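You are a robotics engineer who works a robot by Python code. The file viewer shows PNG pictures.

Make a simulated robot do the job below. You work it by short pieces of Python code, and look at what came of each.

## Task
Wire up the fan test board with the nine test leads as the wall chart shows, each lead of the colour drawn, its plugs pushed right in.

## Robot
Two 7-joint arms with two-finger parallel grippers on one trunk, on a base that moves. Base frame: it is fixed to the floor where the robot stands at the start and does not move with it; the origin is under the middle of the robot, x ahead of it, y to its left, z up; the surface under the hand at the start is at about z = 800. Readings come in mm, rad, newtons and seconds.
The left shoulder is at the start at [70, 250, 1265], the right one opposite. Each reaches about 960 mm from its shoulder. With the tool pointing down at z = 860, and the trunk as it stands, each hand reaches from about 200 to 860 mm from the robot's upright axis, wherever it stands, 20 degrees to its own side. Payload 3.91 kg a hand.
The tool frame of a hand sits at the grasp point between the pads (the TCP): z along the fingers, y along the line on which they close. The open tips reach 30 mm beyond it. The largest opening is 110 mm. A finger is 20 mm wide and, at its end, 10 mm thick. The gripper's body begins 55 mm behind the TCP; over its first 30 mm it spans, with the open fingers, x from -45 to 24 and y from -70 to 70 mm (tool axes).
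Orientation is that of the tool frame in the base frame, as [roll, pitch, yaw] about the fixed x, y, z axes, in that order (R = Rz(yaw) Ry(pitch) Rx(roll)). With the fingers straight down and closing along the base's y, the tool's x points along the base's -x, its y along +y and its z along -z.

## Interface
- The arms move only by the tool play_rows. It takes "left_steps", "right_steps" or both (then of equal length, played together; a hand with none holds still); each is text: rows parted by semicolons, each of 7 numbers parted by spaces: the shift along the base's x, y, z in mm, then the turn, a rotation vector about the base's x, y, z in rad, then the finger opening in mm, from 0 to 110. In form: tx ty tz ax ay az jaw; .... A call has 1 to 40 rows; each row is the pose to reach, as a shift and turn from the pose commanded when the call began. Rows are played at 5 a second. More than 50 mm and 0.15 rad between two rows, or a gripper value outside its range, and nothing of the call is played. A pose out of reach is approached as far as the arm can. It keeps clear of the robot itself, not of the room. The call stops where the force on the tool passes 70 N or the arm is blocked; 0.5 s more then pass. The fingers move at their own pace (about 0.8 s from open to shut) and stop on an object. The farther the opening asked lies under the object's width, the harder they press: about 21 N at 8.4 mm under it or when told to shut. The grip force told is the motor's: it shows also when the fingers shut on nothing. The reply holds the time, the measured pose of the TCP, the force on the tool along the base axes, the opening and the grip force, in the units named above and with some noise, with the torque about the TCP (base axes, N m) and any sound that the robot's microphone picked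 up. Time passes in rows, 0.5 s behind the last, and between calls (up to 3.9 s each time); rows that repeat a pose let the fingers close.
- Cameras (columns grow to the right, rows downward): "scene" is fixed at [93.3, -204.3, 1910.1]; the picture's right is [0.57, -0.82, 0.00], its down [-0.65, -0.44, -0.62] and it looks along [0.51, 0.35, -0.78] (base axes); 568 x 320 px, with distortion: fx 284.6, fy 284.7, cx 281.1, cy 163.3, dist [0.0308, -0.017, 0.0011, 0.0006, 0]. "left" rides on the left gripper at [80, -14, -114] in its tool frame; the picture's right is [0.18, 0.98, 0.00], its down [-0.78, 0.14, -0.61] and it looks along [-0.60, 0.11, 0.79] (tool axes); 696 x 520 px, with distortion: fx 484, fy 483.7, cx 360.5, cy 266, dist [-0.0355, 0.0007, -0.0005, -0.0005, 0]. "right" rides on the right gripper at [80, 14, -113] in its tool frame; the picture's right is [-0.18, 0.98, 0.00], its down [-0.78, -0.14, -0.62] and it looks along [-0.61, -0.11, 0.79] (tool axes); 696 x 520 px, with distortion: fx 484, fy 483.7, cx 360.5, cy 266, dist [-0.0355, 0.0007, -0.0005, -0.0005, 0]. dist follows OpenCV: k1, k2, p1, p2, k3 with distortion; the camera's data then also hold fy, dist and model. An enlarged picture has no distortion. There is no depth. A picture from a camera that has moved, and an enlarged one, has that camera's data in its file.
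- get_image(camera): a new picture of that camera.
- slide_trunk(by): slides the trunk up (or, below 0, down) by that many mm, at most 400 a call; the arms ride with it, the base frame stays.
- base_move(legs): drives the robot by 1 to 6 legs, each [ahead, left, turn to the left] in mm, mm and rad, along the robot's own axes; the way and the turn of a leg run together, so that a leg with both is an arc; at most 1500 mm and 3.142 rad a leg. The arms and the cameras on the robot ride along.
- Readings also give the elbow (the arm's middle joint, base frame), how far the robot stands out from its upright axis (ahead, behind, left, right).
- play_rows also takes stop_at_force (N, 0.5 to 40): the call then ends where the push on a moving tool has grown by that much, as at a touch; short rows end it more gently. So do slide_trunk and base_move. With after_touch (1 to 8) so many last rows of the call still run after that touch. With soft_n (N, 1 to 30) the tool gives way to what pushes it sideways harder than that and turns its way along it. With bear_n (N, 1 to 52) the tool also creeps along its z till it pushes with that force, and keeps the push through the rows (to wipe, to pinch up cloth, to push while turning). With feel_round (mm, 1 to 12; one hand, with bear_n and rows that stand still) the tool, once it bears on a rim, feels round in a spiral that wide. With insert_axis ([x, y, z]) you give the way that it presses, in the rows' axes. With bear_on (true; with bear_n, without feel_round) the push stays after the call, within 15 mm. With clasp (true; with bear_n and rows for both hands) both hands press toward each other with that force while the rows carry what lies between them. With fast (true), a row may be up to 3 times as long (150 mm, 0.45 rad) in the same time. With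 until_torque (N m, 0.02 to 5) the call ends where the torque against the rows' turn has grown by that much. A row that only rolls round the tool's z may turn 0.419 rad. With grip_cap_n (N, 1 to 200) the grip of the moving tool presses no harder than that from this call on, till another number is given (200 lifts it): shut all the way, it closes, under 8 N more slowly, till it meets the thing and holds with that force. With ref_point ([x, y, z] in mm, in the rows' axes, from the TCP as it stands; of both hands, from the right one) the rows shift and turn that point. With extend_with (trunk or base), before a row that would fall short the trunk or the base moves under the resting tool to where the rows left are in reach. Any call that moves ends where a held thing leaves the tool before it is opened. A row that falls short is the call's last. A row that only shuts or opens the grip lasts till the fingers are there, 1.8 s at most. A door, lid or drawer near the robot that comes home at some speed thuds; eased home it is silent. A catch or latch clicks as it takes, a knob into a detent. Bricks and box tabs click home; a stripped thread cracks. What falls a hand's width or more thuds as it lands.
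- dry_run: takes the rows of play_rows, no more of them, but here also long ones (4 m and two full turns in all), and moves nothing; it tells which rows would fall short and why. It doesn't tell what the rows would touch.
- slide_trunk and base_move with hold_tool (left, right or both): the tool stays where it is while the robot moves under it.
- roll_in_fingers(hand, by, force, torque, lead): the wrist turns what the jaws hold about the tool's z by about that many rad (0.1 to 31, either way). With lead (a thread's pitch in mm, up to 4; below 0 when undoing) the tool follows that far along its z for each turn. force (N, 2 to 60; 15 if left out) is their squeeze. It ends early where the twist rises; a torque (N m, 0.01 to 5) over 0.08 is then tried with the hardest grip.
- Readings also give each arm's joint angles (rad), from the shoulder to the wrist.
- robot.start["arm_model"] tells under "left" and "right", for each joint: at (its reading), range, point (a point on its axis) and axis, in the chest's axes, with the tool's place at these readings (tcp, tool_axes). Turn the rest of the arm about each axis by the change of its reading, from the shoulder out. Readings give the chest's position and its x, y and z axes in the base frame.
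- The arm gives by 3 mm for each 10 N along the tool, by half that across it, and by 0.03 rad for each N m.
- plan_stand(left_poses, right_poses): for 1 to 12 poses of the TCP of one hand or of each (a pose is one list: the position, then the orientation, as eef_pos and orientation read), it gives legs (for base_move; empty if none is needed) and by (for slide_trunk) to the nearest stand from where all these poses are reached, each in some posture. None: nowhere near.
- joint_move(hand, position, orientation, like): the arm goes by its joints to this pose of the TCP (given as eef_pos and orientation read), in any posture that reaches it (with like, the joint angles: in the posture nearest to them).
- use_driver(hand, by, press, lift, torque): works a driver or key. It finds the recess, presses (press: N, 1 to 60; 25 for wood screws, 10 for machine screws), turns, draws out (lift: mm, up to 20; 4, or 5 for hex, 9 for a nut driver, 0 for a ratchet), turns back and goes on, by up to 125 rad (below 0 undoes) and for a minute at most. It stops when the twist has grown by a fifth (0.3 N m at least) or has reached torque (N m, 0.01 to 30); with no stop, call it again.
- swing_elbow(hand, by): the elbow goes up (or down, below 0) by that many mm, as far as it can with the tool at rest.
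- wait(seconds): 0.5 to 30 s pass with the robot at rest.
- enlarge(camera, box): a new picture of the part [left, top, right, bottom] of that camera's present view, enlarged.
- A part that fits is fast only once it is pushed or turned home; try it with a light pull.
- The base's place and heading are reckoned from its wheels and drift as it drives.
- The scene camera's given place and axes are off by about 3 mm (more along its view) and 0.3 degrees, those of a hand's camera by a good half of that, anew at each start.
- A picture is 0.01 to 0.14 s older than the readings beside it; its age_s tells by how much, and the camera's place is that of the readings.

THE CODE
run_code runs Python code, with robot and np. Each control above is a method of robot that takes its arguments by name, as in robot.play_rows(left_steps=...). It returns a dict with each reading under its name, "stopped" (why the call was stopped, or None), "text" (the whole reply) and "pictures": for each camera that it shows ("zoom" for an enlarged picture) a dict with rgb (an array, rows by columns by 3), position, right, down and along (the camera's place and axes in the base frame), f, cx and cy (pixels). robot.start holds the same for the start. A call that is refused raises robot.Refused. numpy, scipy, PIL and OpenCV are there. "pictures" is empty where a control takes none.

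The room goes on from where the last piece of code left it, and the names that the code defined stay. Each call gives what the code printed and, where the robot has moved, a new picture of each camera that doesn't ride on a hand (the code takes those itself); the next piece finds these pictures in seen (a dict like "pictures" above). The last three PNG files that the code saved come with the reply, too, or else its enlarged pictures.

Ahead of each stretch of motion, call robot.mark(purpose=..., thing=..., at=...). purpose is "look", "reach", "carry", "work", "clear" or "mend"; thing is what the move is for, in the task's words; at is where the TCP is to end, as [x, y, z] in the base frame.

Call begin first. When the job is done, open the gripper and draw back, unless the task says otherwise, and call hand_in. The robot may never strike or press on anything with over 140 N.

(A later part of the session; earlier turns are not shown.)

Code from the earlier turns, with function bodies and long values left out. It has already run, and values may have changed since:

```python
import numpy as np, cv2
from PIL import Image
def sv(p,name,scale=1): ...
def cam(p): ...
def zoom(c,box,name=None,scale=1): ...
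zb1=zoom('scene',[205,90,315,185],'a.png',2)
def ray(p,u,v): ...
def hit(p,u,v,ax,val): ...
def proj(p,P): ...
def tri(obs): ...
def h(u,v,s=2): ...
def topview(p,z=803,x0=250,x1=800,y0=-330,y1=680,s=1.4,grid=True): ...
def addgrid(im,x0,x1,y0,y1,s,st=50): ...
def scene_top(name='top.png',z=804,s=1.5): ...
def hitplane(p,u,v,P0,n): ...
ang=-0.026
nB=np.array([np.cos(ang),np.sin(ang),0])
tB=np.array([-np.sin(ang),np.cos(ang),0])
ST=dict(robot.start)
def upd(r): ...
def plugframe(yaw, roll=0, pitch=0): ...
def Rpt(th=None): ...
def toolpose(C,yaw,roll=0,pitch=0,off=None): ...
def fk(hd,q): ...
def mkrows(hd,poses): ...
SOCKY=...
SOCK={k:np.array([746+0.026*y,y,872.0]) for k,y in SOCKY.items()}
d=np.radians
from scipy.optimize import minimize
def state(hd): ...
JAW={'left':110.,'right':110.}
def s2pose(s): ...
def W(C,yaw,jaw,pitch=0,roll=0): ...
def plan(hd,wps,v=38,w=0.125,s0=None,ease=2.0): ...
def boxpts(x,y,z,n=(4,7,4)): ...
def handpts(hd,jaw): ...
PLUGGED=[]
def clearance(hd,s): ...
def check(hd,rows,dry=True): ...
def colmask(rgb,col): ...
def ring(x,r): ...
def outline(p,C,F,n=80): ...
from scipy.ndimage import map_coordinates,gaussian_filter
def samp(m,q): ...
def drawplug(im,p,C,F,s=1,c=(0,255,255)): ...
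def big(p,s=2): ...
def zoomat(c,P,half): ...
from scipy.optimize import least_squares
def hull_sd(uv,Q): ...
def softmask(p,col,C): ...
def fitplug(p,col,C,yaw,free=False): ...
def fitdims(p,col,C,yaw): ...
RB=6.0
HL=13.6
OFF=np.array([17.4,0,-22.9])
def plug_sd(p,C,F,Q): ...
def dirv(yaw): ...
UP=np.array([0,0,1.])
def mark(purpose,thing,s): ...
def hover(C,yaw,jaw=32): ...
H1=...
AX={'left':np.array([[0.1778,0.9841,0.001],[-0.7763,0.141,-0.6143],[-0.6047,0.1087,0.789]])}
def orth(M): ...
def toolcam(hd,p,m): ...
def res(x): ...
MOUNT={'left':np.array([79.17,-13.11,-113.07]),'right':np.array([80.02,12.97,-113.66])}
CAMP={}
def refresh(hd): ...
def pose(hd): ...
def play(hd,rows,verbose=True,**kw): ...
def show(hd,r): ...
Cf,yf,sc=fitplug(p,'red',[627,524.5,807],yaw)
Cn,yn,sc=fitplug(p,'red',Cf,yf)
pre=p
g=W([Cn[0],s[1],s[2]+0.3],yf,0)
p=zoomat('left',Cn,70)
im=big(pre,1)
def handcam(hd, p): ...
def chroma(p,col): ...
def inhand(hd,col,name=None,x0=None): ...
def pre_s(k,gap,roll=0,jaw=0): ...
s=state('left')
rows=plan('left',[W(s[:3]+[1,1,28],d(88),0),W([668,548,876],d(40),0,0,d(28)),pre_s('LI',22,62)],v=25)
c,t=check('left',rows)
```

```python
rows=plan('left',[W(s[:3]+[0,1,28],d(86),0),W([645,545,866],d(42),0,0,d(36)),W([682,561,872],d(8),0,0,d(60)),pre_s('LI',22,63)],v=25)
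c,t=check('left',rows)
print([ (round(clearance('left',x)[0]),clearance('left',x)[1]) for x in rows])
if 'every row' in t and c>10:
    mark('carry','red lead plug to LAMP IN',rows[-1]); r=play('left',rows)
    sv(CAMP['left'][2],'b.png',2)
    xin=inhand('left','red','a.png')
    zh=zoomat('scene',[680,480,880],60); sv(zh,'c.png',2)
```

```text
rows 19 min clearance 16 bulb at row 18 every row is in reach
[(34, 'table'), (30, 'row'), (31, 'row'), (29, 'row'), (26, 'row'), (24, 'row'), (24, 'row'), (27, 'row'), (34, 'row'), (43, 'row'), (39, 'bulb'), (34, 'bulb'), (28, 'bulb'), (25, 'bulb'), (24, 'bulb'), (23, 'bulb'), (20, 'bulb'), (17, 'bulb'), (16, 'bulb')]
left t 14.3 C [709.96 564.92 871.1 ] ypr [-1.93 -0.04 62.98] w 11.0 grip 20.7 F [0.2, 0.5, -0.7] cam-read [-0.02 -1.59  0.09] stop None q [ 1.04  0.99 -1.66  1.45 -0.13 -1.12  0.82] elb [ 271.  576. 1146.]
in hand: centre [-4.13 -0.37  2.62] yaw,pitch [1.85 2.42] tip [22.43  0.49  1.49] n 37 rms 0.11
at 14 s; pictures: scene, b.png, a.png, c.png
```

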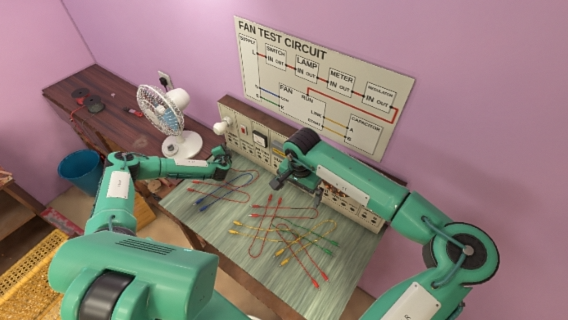

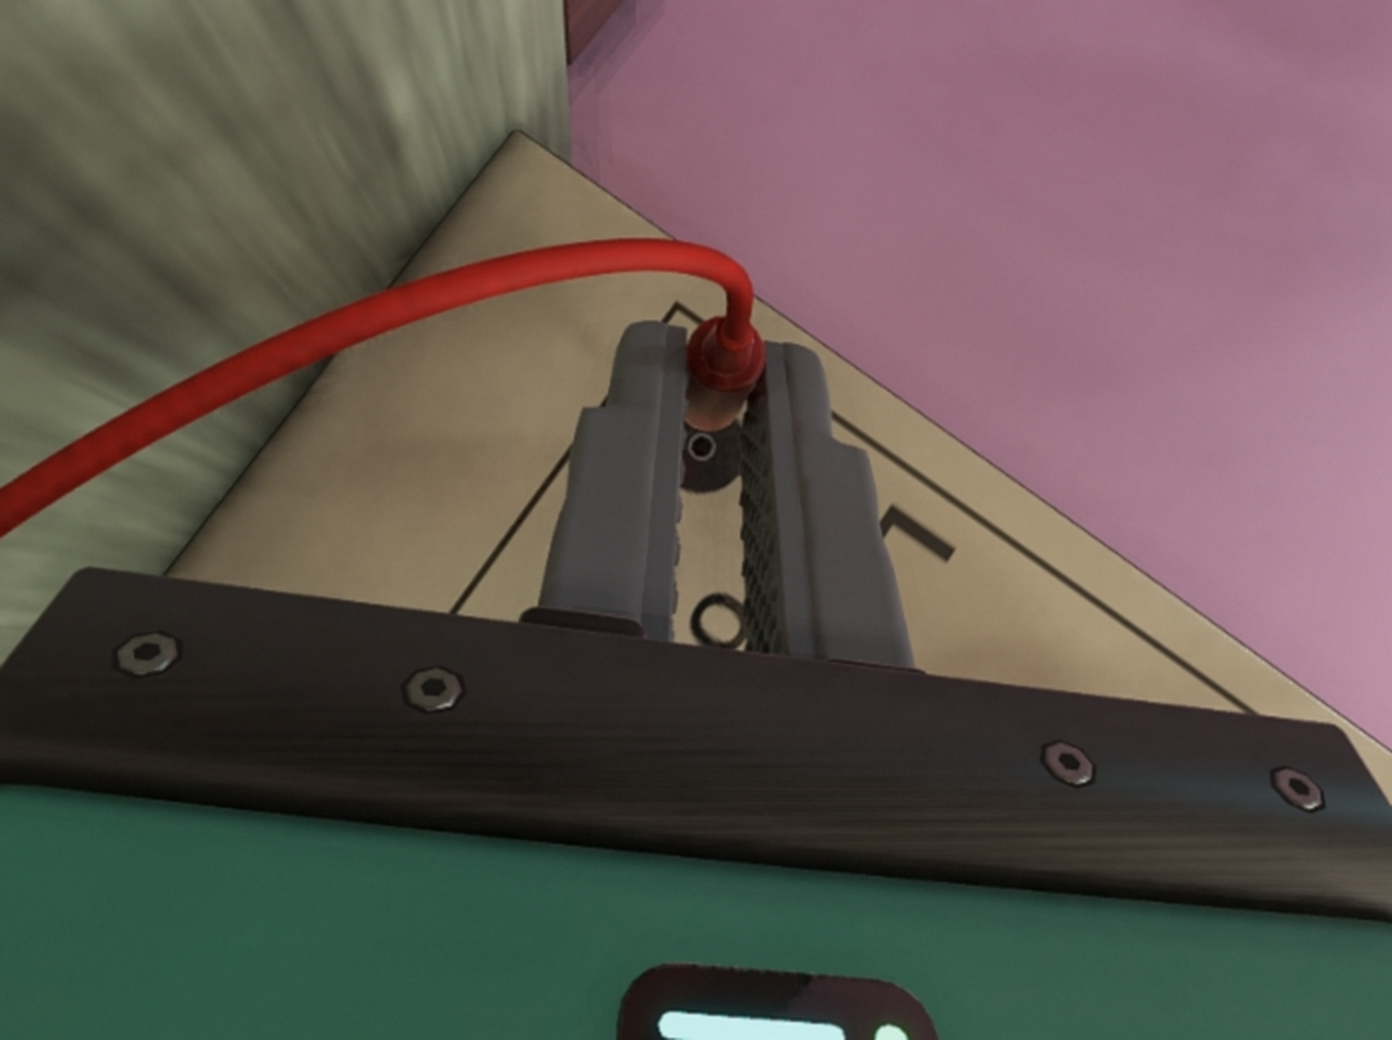

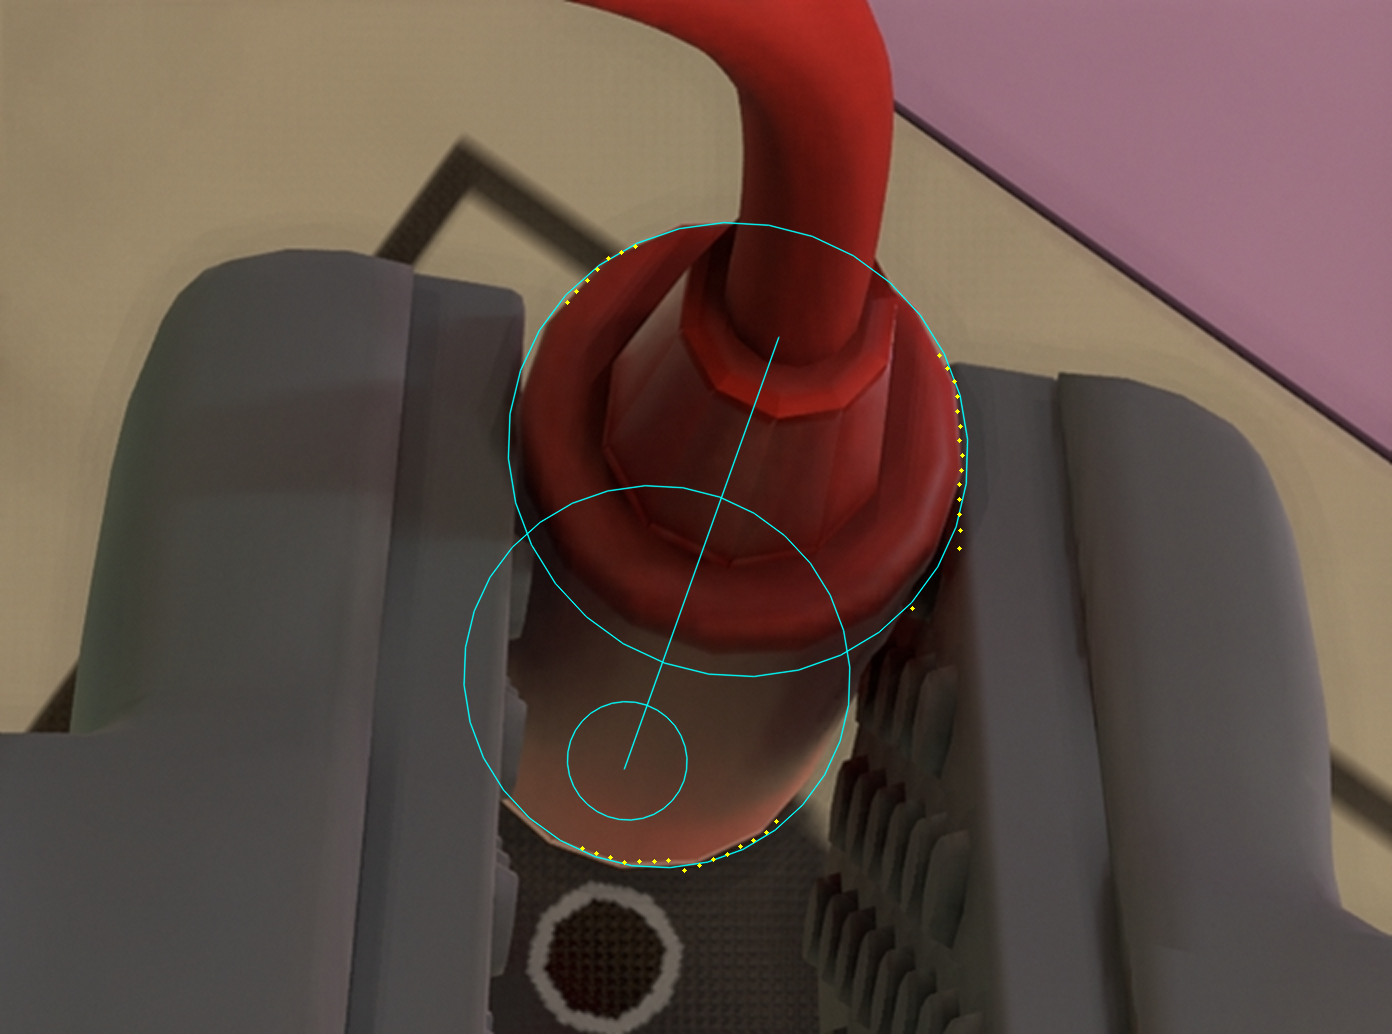

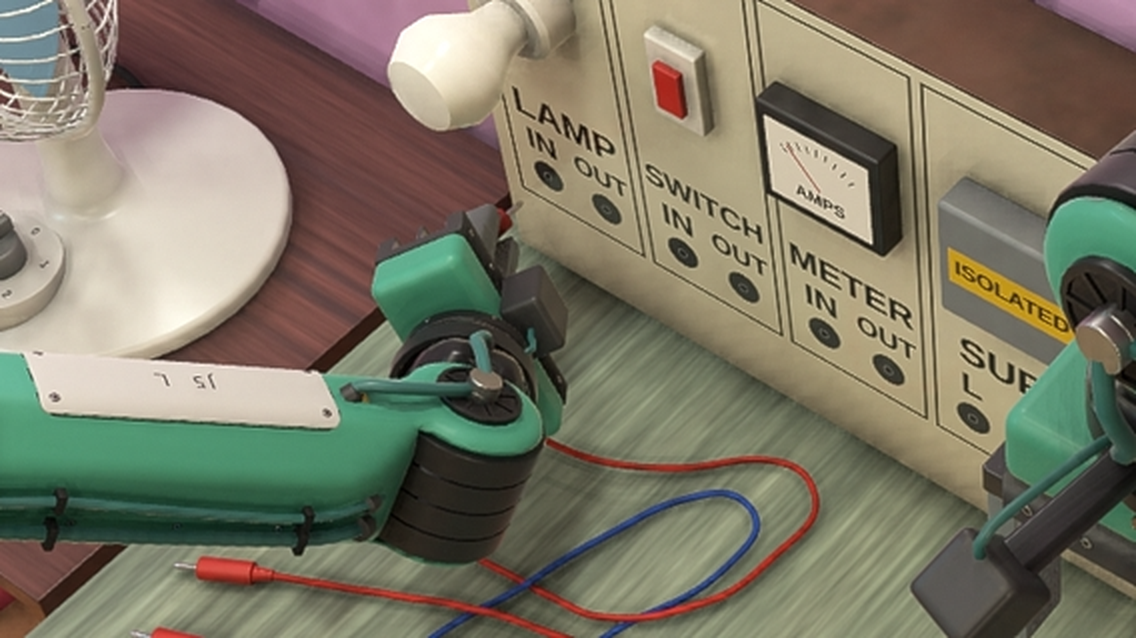

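```python
H2=CAMP['left'][2]
print('corner',tri([(H1,*h(126,216)),(H2,*h(516,129))]), hit(H2,*h(516,129),2,800.7), hit(H2,*h(166,577),2,800.7))
print('line corner',tri([(H1,*h(59,413)),(H2,*h(677,303))]))
def findring(hd,P,name=None,search=7):
    p=zoomat(hd,P,60); g=np.asarray(p['rgb']).astype(float).mean(2); g=gaussian_filter(g,1.0); up=np.array([0,0,1.])
    a=np.linspace(0,2*np.pi,48,endpoint=False); E=np.outer(np.cos(a),tB)+np.outer(np.sin(a),up)
    J=np.array([proj(p,P+tB)[0]-proj(p,P)[0],proj(p,P+up)[0]-proj(p,P)[0]]); c0=proj(p,P)[0]; e=np.c_[np.cos(a),np.sin(a)]@J
    def sc(x):
        c=c0+np.array(x)@J; v=samp(g,c+2.5*e)-np.maximum(samp(g,c+1.75*e),samp(g,c+3.3*e)); return np.clip(v,-5,30).mean()
    G=[(sc((u,v)),u,v) for u in np.arange(-search,search,0.25) for v in np.arange(-search,search,0.25)]; b=max(G)
    r=minimize(lambda x:-(lambda c:(samp(g,c+2.5*e)-np.maximum(samp(g,c+1.75*e),samp(g,c+3.3*e))).clip(-5,80).mean())(c0+x@J),np.array(b[1:]),method='Nelder-Mead',options=dict(initial_simplex=np.array(b[1:])+np.array([[0,0],[.15,0],[0,.15]])))
    S=P+r.x[0]*tB+r.x[1]*up
    im=big(p,2); cv2.polylines(im,[np.round(((proj(p,S+2.5*E)+.5)*2-.5)*16).astype('int32')],True,(0,255,0),1,cv2.LINE_AA,4); cv2.polylines(im,[np.round(((proj(p,S+10*E)+.5)*2-.5)*16).astype('int32')],True,(0,255,0),1,cv2.LINE_AA,4)
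    F=plugframe(d(xin[3]),0,d(xin[4])); drawplug(im,handcam(hd,p),xin[:3],F,2)
    if name: Image.fromarray(im).save(name)
    return S,round(b[0],1)
xin=np.array([0.08,-0.25,1.34,0.34,0.52])
S,sc=findring('left',SOCK['LI'],'a.png'); s=state('left'); print(S,sc,'in hand axes',plugframe(s[3],s[5],s[4]).inv().apply(S-s[:3]))
print(tri([(H2,*proj(H2,S)[0]),(zb1,*h(366,334))]))
```

```text
corner (array([765.54, 598.71, 799.45]), [0.1, 0.1]) [762.   597.42 800.7 ] [760.79 477.05 800.7 ]
line corner (array([764.07, 586.74, 851.89]), [0.3, 0.3])
[760.63 562.62 874.62] 29.0 in hand axes [50.72  2.84  2.1 ]
(array([753.1 , 559.44, 873.79]), [2.0, 2.0])
at 14 s; pictures: a.png
```

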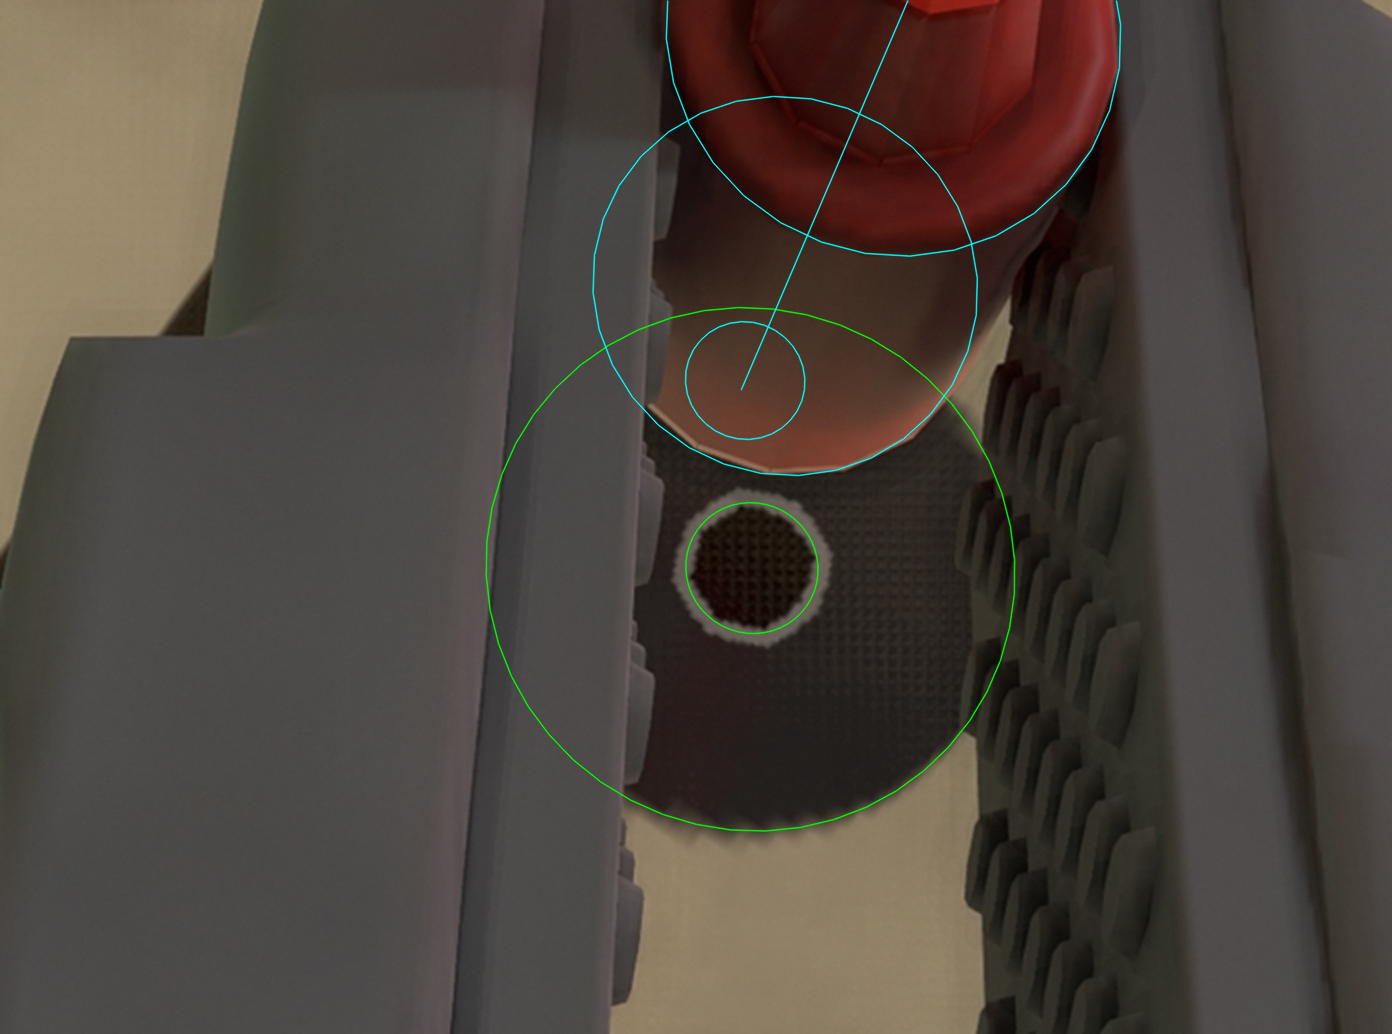

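```python
def rel(hd,shifts,jaw,verbose=True,rot=None,**kw):
    jaws=np.broadcast_to(jaw,len(shifts)); rot=np.zeros((len(shifts),3)) if rot is None else rot
    t='; '.join('%.2f %.2f %.2f %.4f %.4f %.4f %.1f'%(*v,*a,j) for v,a,j in zip(shifts,rot,jaws))
    r=upd(robot.play_rows(**{hd+'_steps':t},**kw)); JAW[hd]=float(jaws[-1]); refresh(hd)
    if verbose: show(hd,r)
    return r
def tipw(hd):
    s=state(hd); F=plugframe(s[3],s[5],s[4]); return s[:3]+F.apply(xin[:3]+plugframe(d(xin[3]),0,d(xin[4])).apply([HL+13,0,0]))
PB=np.array([747.0,0,870]); SOCK={k:np.array([747+0.026*y,y,873.5]) for k,y in SOCKY.items()}
S,sc=findring('left',SOCK['LI']); e=S-tipw('left'); gap=e@nB; latc=e-gap*nB; print(gap,latc)
mark('work','red lead plug into LAMP IN',W(S-HL*nB,ang,0,0,d(63)))
r=rel('left',[latc*a+nB*(gap-4)*b for a,b in((.4,.25),(.85,.6),(1,.88),(1,1))],0)
def finddisc(hd,P,name=None):
    p=zoomat(hd,P,60); g=gaussian_filter(np.asarray(p['rgb']).astype(float)[...,:2].mean(2),1.5)
    a=np.linspace(0,2*np.pi,120,endpoint=False); E=np.outer(np.cos(a),tB)+np.outer(np.sin(a),UP)
    J=np.array([proj(p,P+tB)[0]-proj(p,P)[0],proj(p,P+UP)[0]-proj(p,P)[0]]); c0=proj(p,P)[0]; e=np.c_[np.cos(a),np.sin(a)]@J
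    q=handcam(hd,p); w=ST[hd+'_width']/2
    hulls=[proj(q,Rpt().apply(boxpts((-10.5,10.5),(sy*(w-0.4),sy*(w+10)),(-30,30.5),(2,2,2)))-OFF) for sy in(-1,1)]+[proj(q,np.r_[ring(-HL,RB+.6),ring(HL,RB+.6)]+xin[:3])]
    X=np.array([(u,v) for u in np.arange(-4,4,.1) for v in np.arange(-4,4,.1)]); pts=(c0+X@J)[:,None,:]
    def vis(Q): return np.min([hull_sd(hu,Q) for hu in hulls],0)>0
    o=(pts+10.5*e).reshape(-1,2); i=(pts+9.6*e).reshape(-1,2)
    scs=((samp(g,o)-samp(g,i))*(vis(o)&vis(i))).reshape(len(X),-1).sum(1); x=X[scs.argmax()]; S=P+x[0]*tB+x[1]*UP
    im=big(p,2)
    for rr in(2.5,10): cv2.polylines(im,[np.round(((proj(p,S+rr*E)+.5)*2-.5)*16).astype('int32')],True,(0,255,0),1,cv2.LINE_AA,4)
    drawplug(im,q,xin[:3],plugframe(d(xin[3]),0,d(xin[4])),2)
    if name: Image.fromarray(im).save(name)
    return S,round(scs.max())
S2,sc=finddisc('left',S,'a.png'); e=S2-tipw('left'); print(S2,sc,'gap',e@nB,'lat',e-(e@nB)*nB)
```

```text
25.038832270392835 [0.01 0.46 3.06]
left t 15.3 C [729.93 566.01 873.5 ] ypr [-1.9  -0.01 62.96] w 11.0 grip 20.8 F [0.5, 0.9, 0.2] cam-read [-1.74 -0.1  -1.79] stop None q [ 1.06  0.95 -1.65  1.38 -0.12 -1.09  0.8 ] elb [ 284.  567. 1143.]
[761.64 563.11 873.7 ] 1428 gap 5.105058893663378 lat [-0.02 -0.87 -0.23]
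at 15 s; pictures: scene, a.png
```

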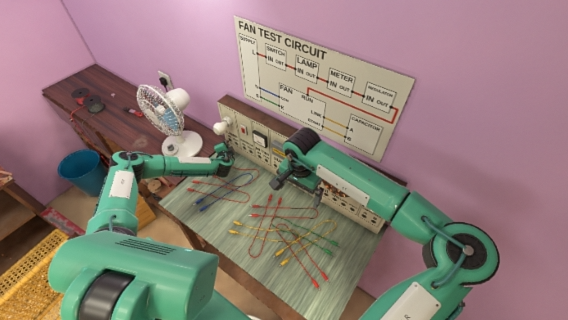

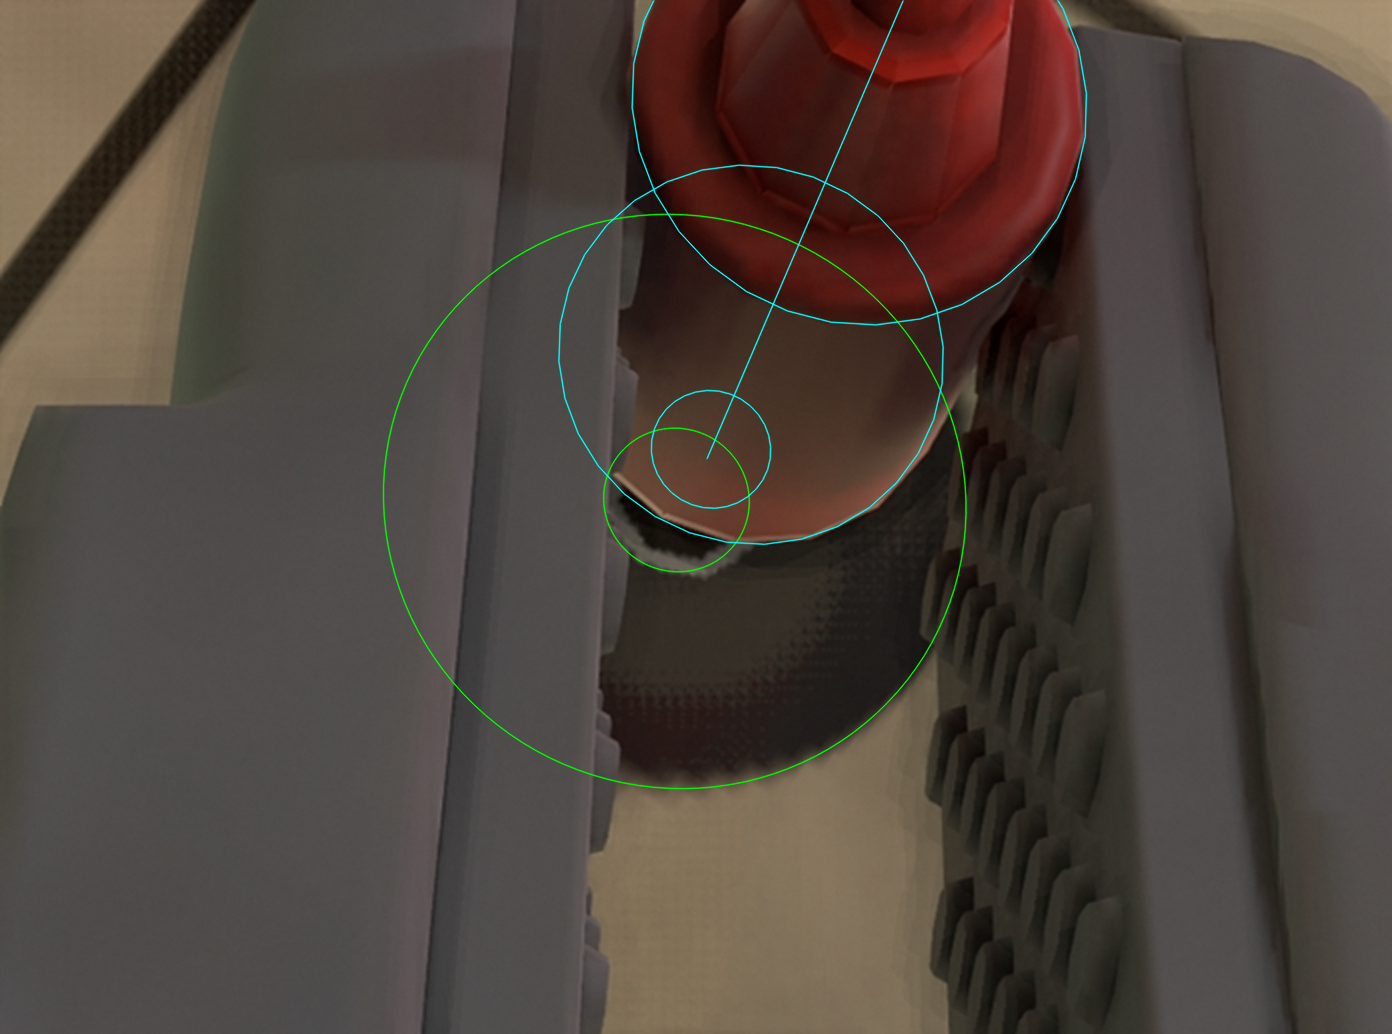

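```python
latc=np.array([0,-0.55,-0.15]); s0=state('left'); p_read0=np.array(ST['left_eef_pos'])
r=rel('left',[latc*min(1,i/2)+nB*1.25*i for i in range(1,17)],0,stop_at_force=8)
print('went',(state('left')[:3]-s0[:3])@nB,(np.array(ST['left_eef_pos'])-p_read0)@nB, r['left_moment'])
S3,sc=finddisc('left',S,'a.png'); e=S3-tipw('left'); print(S3,sc,'gap',e@nB,'lat',e-(e@nB)*nB)
zh=zoomat('scene',S,45); sv(zh,'c.png',2)
```

```text
left t 18.2 C [739.47 563.48 872.32] ypr [-1.83  0.07 63.  ] w 11.0 grip 20.6 F [-1.4, -0.6, -0.6] cam-read [-0.66 -1.56 -1.66] stop stopped in row 11 (left hand): the force on the tool changed by as much as was asked; the commanded pose now lies on the row's line, as far along as the tool got q [ 1.06  0.93 -1.64  1.35 -0.11 -1.08  0.78] elb [ 287.  560. 1142.]
  > stopped in row 11 (left hand): the force on the tool changed by as much as was asked; the commanded pose now lies on the row's line, as far along as the tool got
went 9.604582920143667 8.525723939684262 [0.0, 0.01, -0.01]
[761.63 562.71 872.8 ] 989 gap -4.501335680946933 lat [0.03 0.99 0.09]
at 18 s; pictures: scene, a.png, c.png
```

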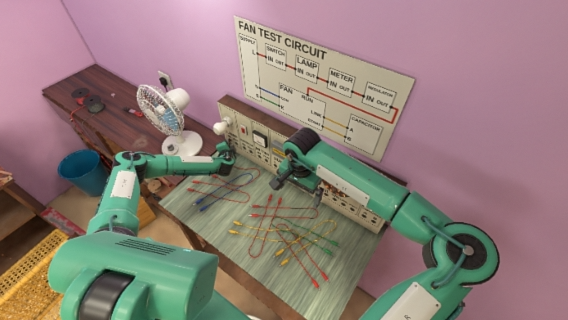

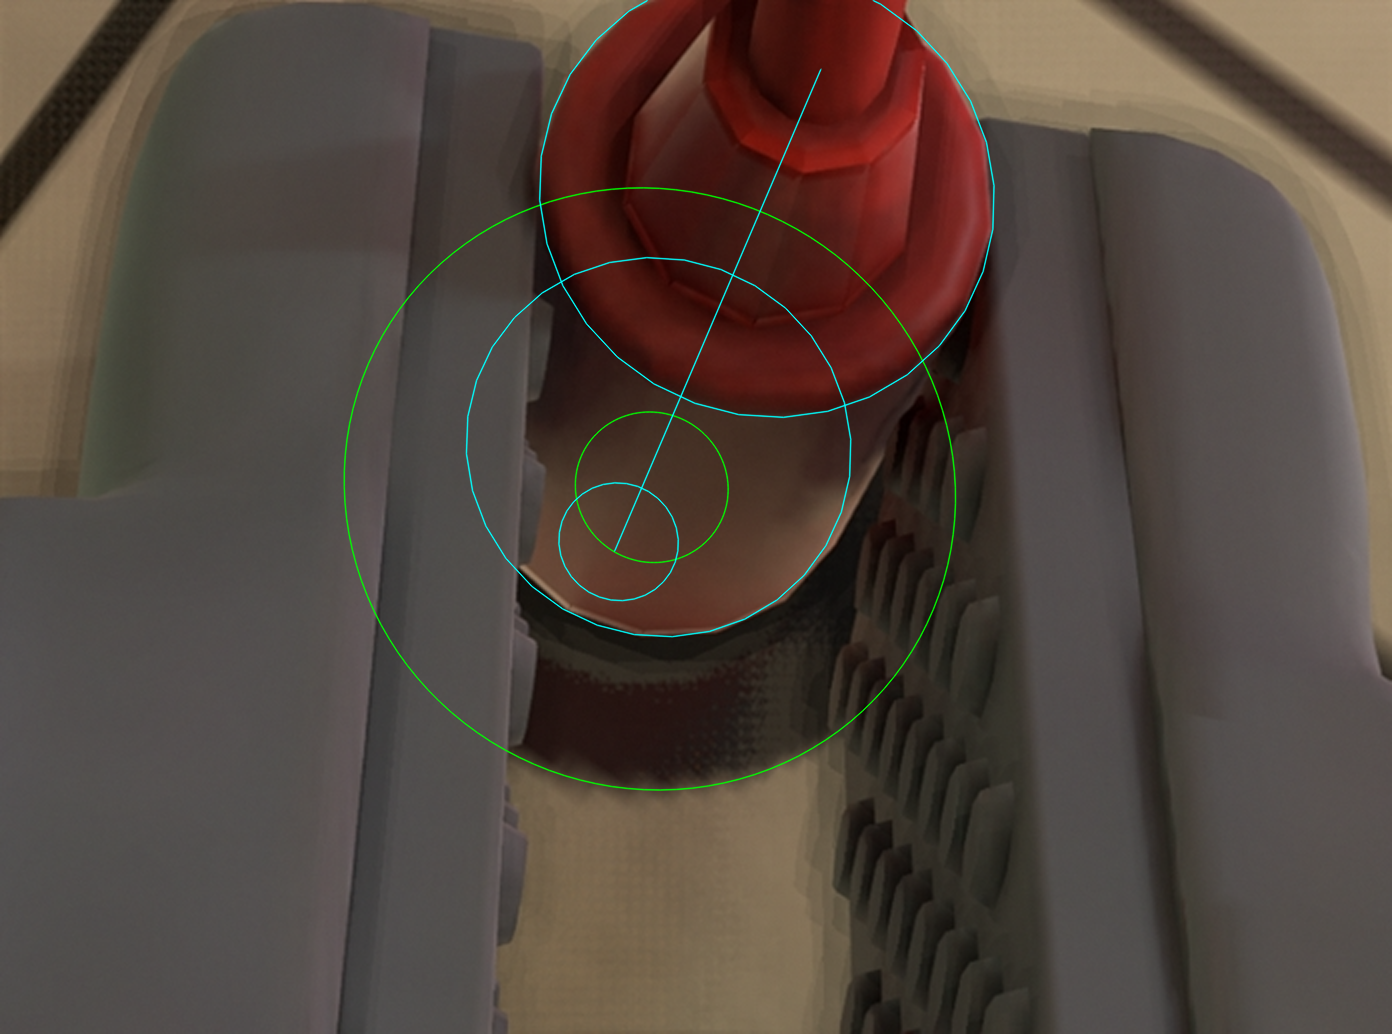

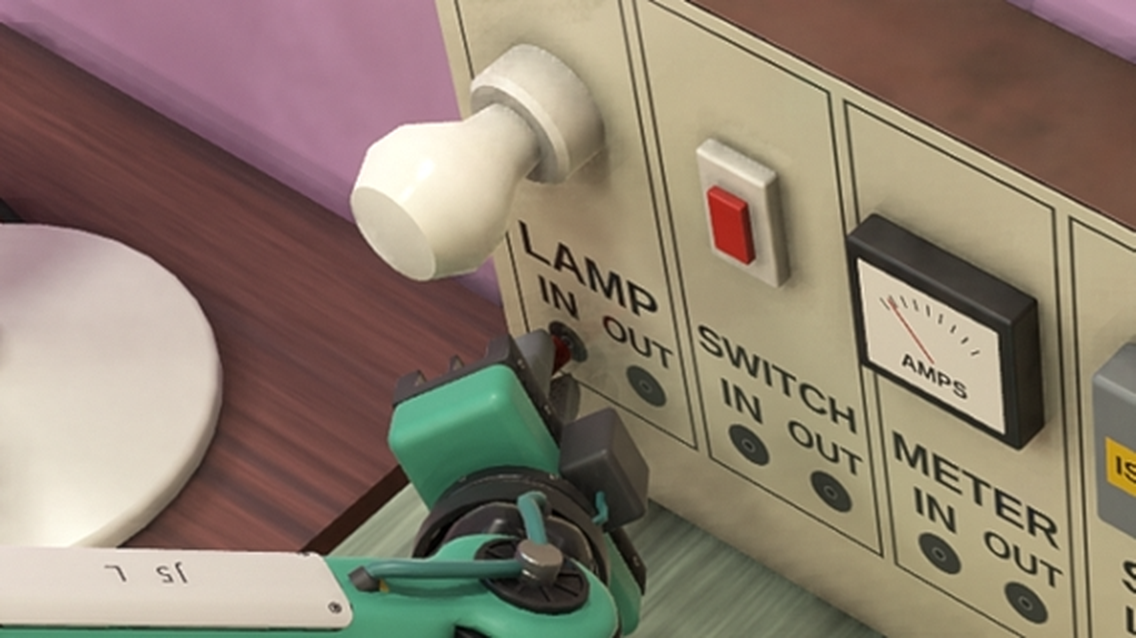

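```python
r=rel('left',[nB*1.25*i for i in range(1,13)],0,stop_at_force=24)
print('went',(state('left')[:3]-s0[:3])@nB,(np.array(ST['left_eef_pos'])-p_read0)@nB, r['left_moment'])
S3,sc=finddisc('left',S,'a.png'); e=S3-tipw('left'); print(S3,sc,'gap',e@nB,'lat',e-(e@nB)*nB)
zh=zoomat('scene',S,45); sv(zh,'c.png',2)
```

```text
left t 20.9 C [745.04 564.5  874.3 ] ypr [-1.09  0.39 63.05] w 11.0 grip 20.9 F [-24.0, -3.9, 3.5] cam-read [ 1.53 -0.08  0.29] stop None q [ 1.06  0.91 -1.63  1.31 -0.09 -1.08  0.77] elb [ 296.  551. 1136.]
  > heard: snap
went 15.148920709869659 12.242671359669048 [0.02, 0.17, 0.33]
[761.65 563.31 874.3 ] 902 gap -10.060542426579532 lat [ 0.    0.08 -0.23]
at 21 s; pictures: scene, a.png, c.png
```

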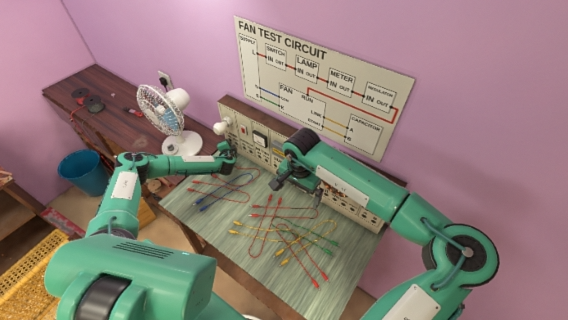

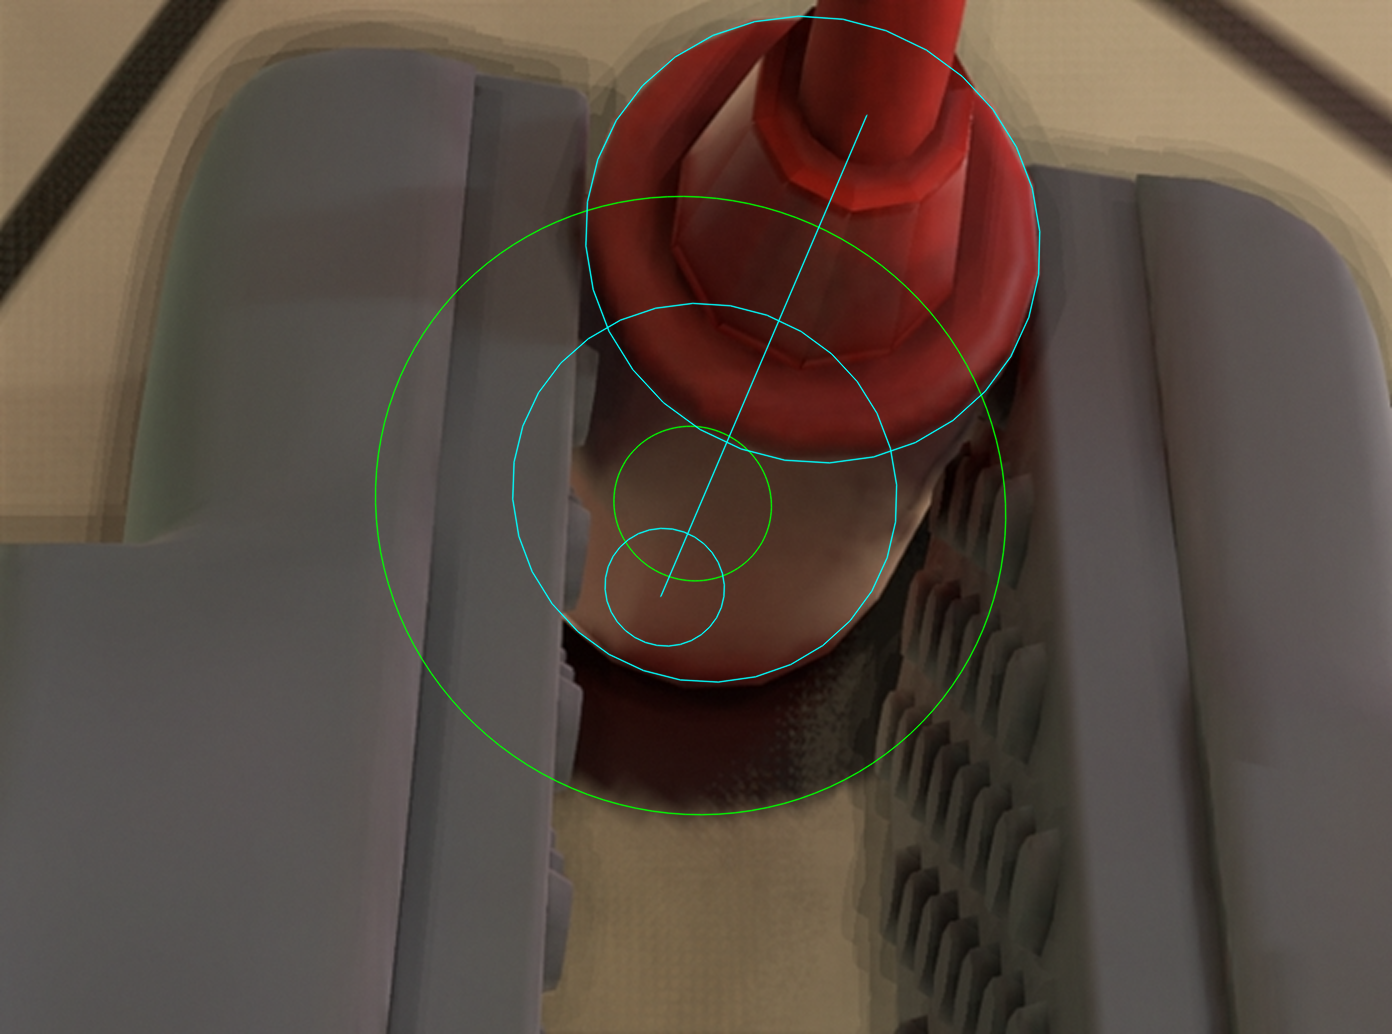

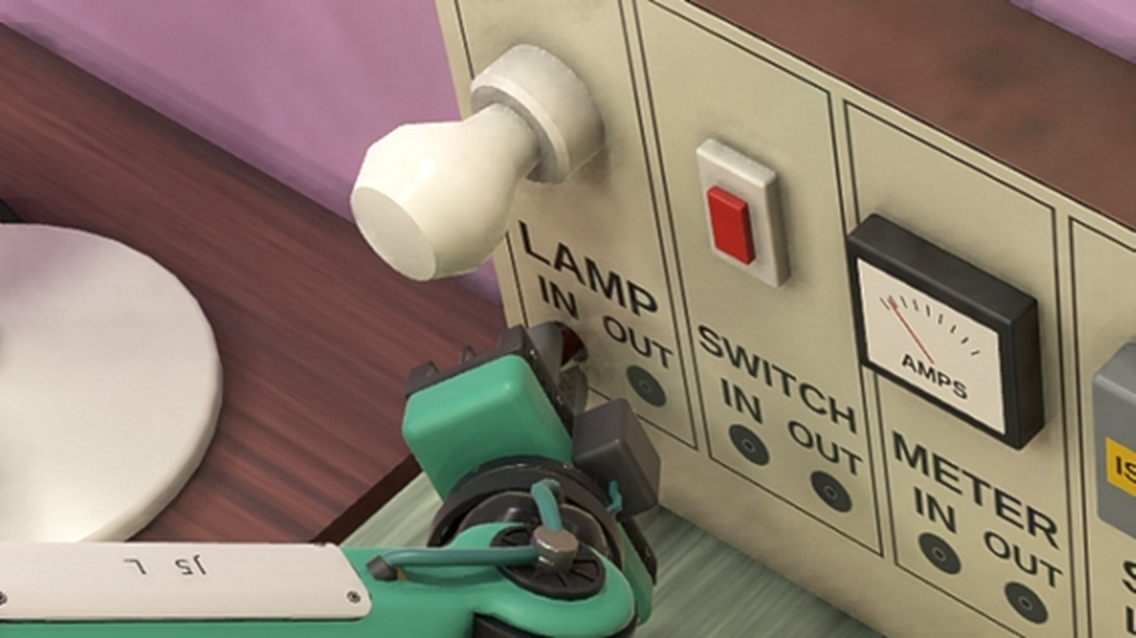

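```python
r=rel('left',[-nB*x for x in(2.5,5,7,8)],0)
print('went',(state('left')[:3]-s0[:3])@nB,(np.array(ST['left_eef_pos'])-p_read0)@nB, r['left_moment'])
```

```text
left t 21.8 C [744.22 564.12 873.72] ypr [-1.67  0.22 62.99] w 11.0 grip 21.5 F [-7.5, -1.7, 2.5] cam-read [ 0.68 -0.67 -0.22] stop None q [ 1.06  0.92 -1.63  1.33 -0.1  -1.07  0.77] elb [ 294.  556. 1141.]
went 14.338365121619235 12.032340127554798 [0.01, 0.04, 0.12]
at 22 s; pictures: scene
```

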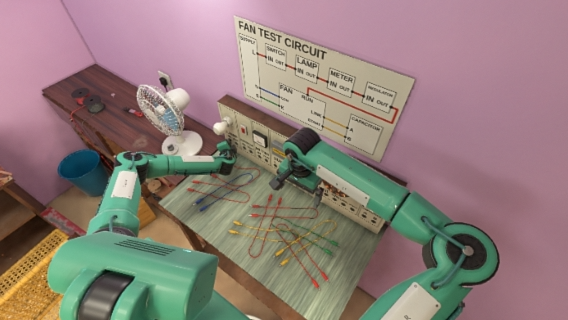

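```python
r=rel('left',[-nB*x+np.array([0,-.5,.8]) for x in(3,5.2)],0)
print('went',(state('left')[:3]-s0[:3])@nB,(np.array(ST['left_eef_pos'])-p_read0)@nB, r['left_moment'])
SOFF=np.array([4.3,1.8,0])
def scenefit(col,x,y,a,name=None):
    p=zoomat('scene',[x,y,802],48); C,yaw,sc=fitplug(p,col,[x,y,802],d(a))
    if name:
        im=big(p,2); drawplug(im,p,C,plugframe(yaw),2); Image.fromarray(im).save(name)
    C=np.array([C[0],C[1],806.8])+SOFF; print('plug',C,round(np.degrees(yaw),1),sc); return C,yaw
scene_top()
Cn,yn=scenefit('red',499,562,117,'a.png')
```

```text
left t 22.4 C [743.9  564.   873.06] ypr [-1.9   0.15 62.95] w 11.0 grip 20.8 F [5.1, 0.2, -2.7] cam-read [-0.53 -1.61 -1.58] stop None q [ 1.05  0.93 -1.62  1.34 -0.11 -1.07  0.78] elb [ 293.  557. 1138.]
went 14.022281173268842 12.808672379097835 [-0.08, 0.06, -0.06]
plug [504.11 565.49 806.8 ] 116.9 (0.13, 0.17)
at 22 s; pictures: scene, top.png, a.png
```

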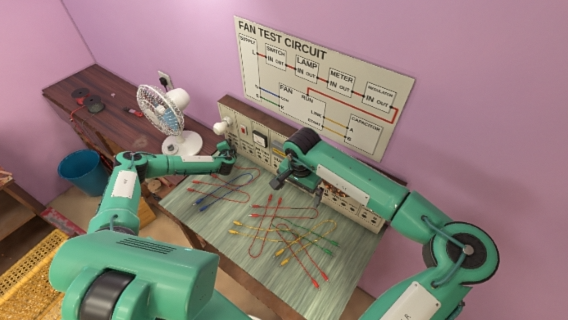

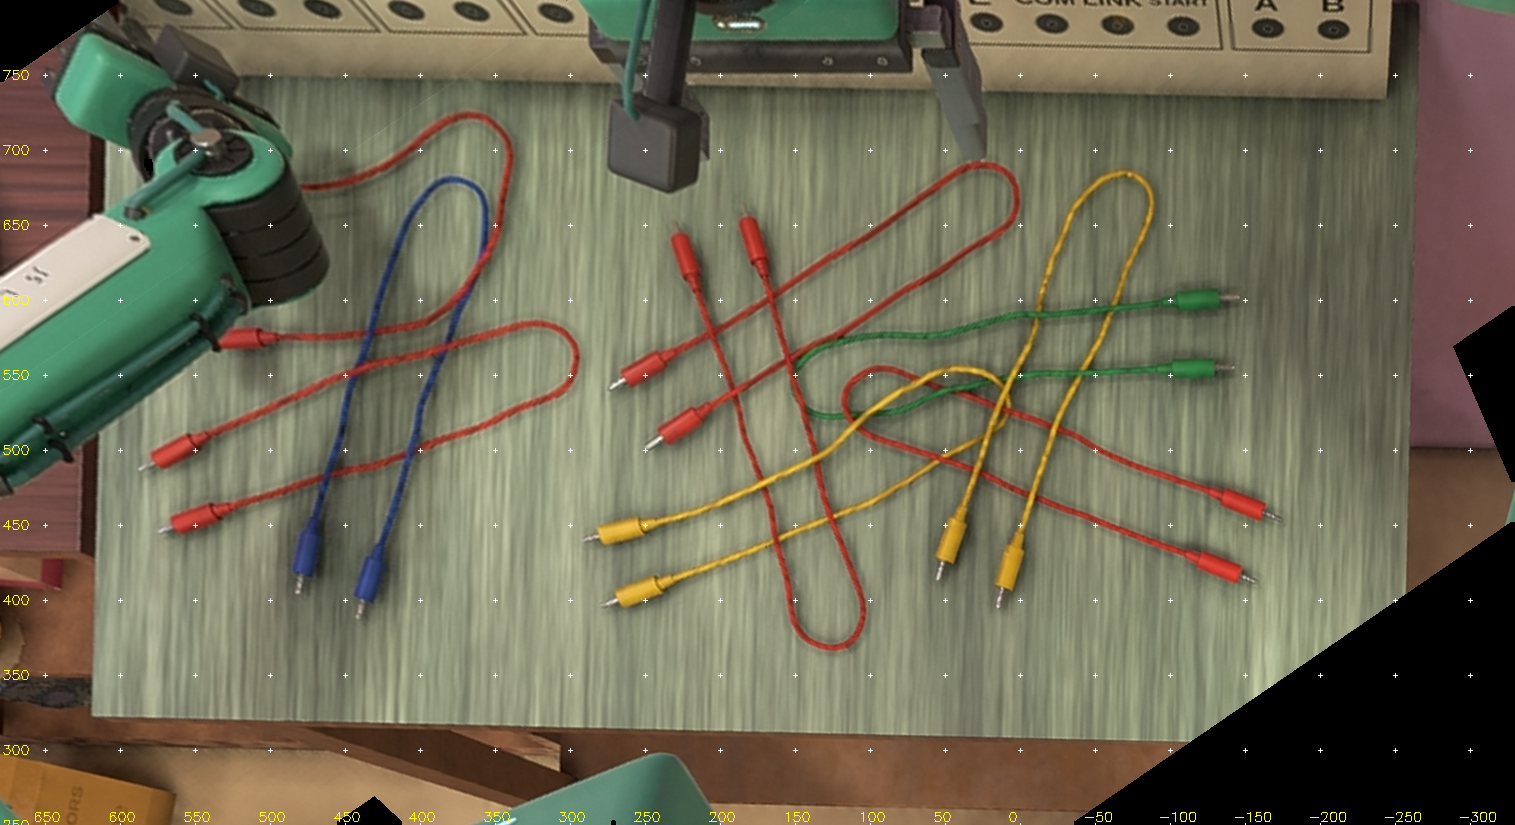

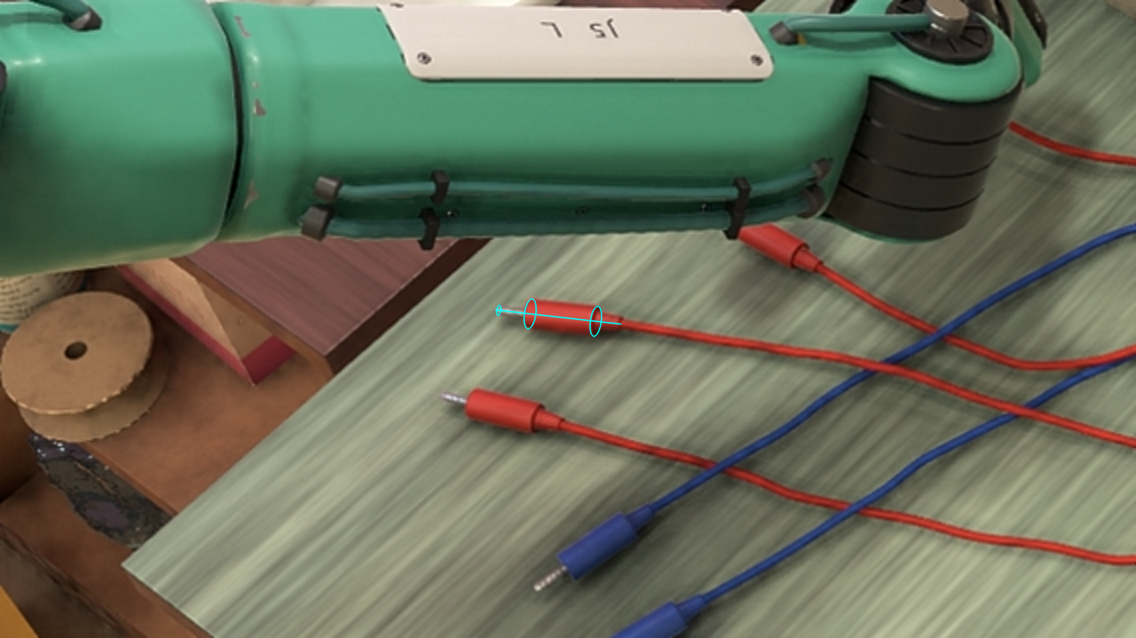

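```python
PLUGGED.append('LI')
def handpts(hd,jaw):
    sy=-14 if hd=='left' else 14
    a=np.linspace(0,2*np.pi,12,endpoint=False)
    cyl=np.concatenate([np.c_[r*np.cos(a),r*np.sin(a),np.full(12,z)] for z,r in((-115,42),(-140,45),(-165,55),(-190,60),(-220,55))])
    return np.concatenate([boxpts((-28,24),(-70,70),(-105,-55),(5,11,5)),boxpts((-45,-24),(-30,30),(-115,-55),(3,5,5)),boxpts((62,102),(sy-20,sy+20),(-140,-100),(3,3,3)),cyl])
s=state('left'); tz=pose('left')[1].apply([0,0,1]); s_open=s.copy(); s_open[6]=26
rows=plan('left',[W(s[:3]-22*tz,s[3],27,0,s[5]),W([672,540,895],d(8),30,0,d(52)),W([570,545,885],d(75),32,0,d(8)),hover(Cn,yn)],s0=s_open,v=32)
c,t=check('left',rows); print([ (round(clearance('left',x)[0]),clearance('left',x)[1]) for x in rows])
if 'every row' in t and c>10:
    mark('clear','red lead plug in LAMP IN',rows[3]); rel('left',[np.zeros(3)],26,verbose=False)
    mark('reach','second red lead plug',rows[-1]); r=play('left',rows)
    p=zoomat('left',Cn,110); Cf,yf,sc=fitplug(p,'red',Cn,yn); print(Cf,np.degrees(yf),sc)
    im=big(p,1); drawplug(im,p,Cf,plugframe(yf),1); Image.fromarray(im).save('b.png')
    zh=zoomat('scene',SOCK['LO'],48); sv(zh,'c.png',2)
```

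```text
rows 23 min clearance 15 bulb at row 0 every row is in reach
[(15, 'bulb'), (15, 'bulb'), (22, 'bulb'), (31, 'bulb'), (42, 'bulb'), (50, 'bulb'), (52, 'bulb'), (55, 'bulb'), (60, 'bulb'), (63, 'bulb'), (65, 'bulb'), (64, 'bulb'), (63, 'bulb'), (63, 'bulb'), (66, 'bulb'), (64, 'bulb'), (63, 'bulb'), (64, 'bulb'), (65, 'bulb'), (66, 'bulb'), (69, 'bulb'), (63, 'table'), (60, 'table')]
left t 28.7 C [507.91 554.98 840.29] ypr [117.26   0.02   0.01] w 31.4 grip 0.1 F [0.1, 0.1, -0.2] cam-read [ 1.38 -1.48 -0.61] stop None q [ 0.74  0.95 -1.06  1.49  0.67 -1.98  2.47] elb [ 245.  566. 1093.]
[507.79 565.95 806.8 ] 117.53826173507434 (0.21, -0.02)
at 29 s; pictures: scene, b.png, c.png
```

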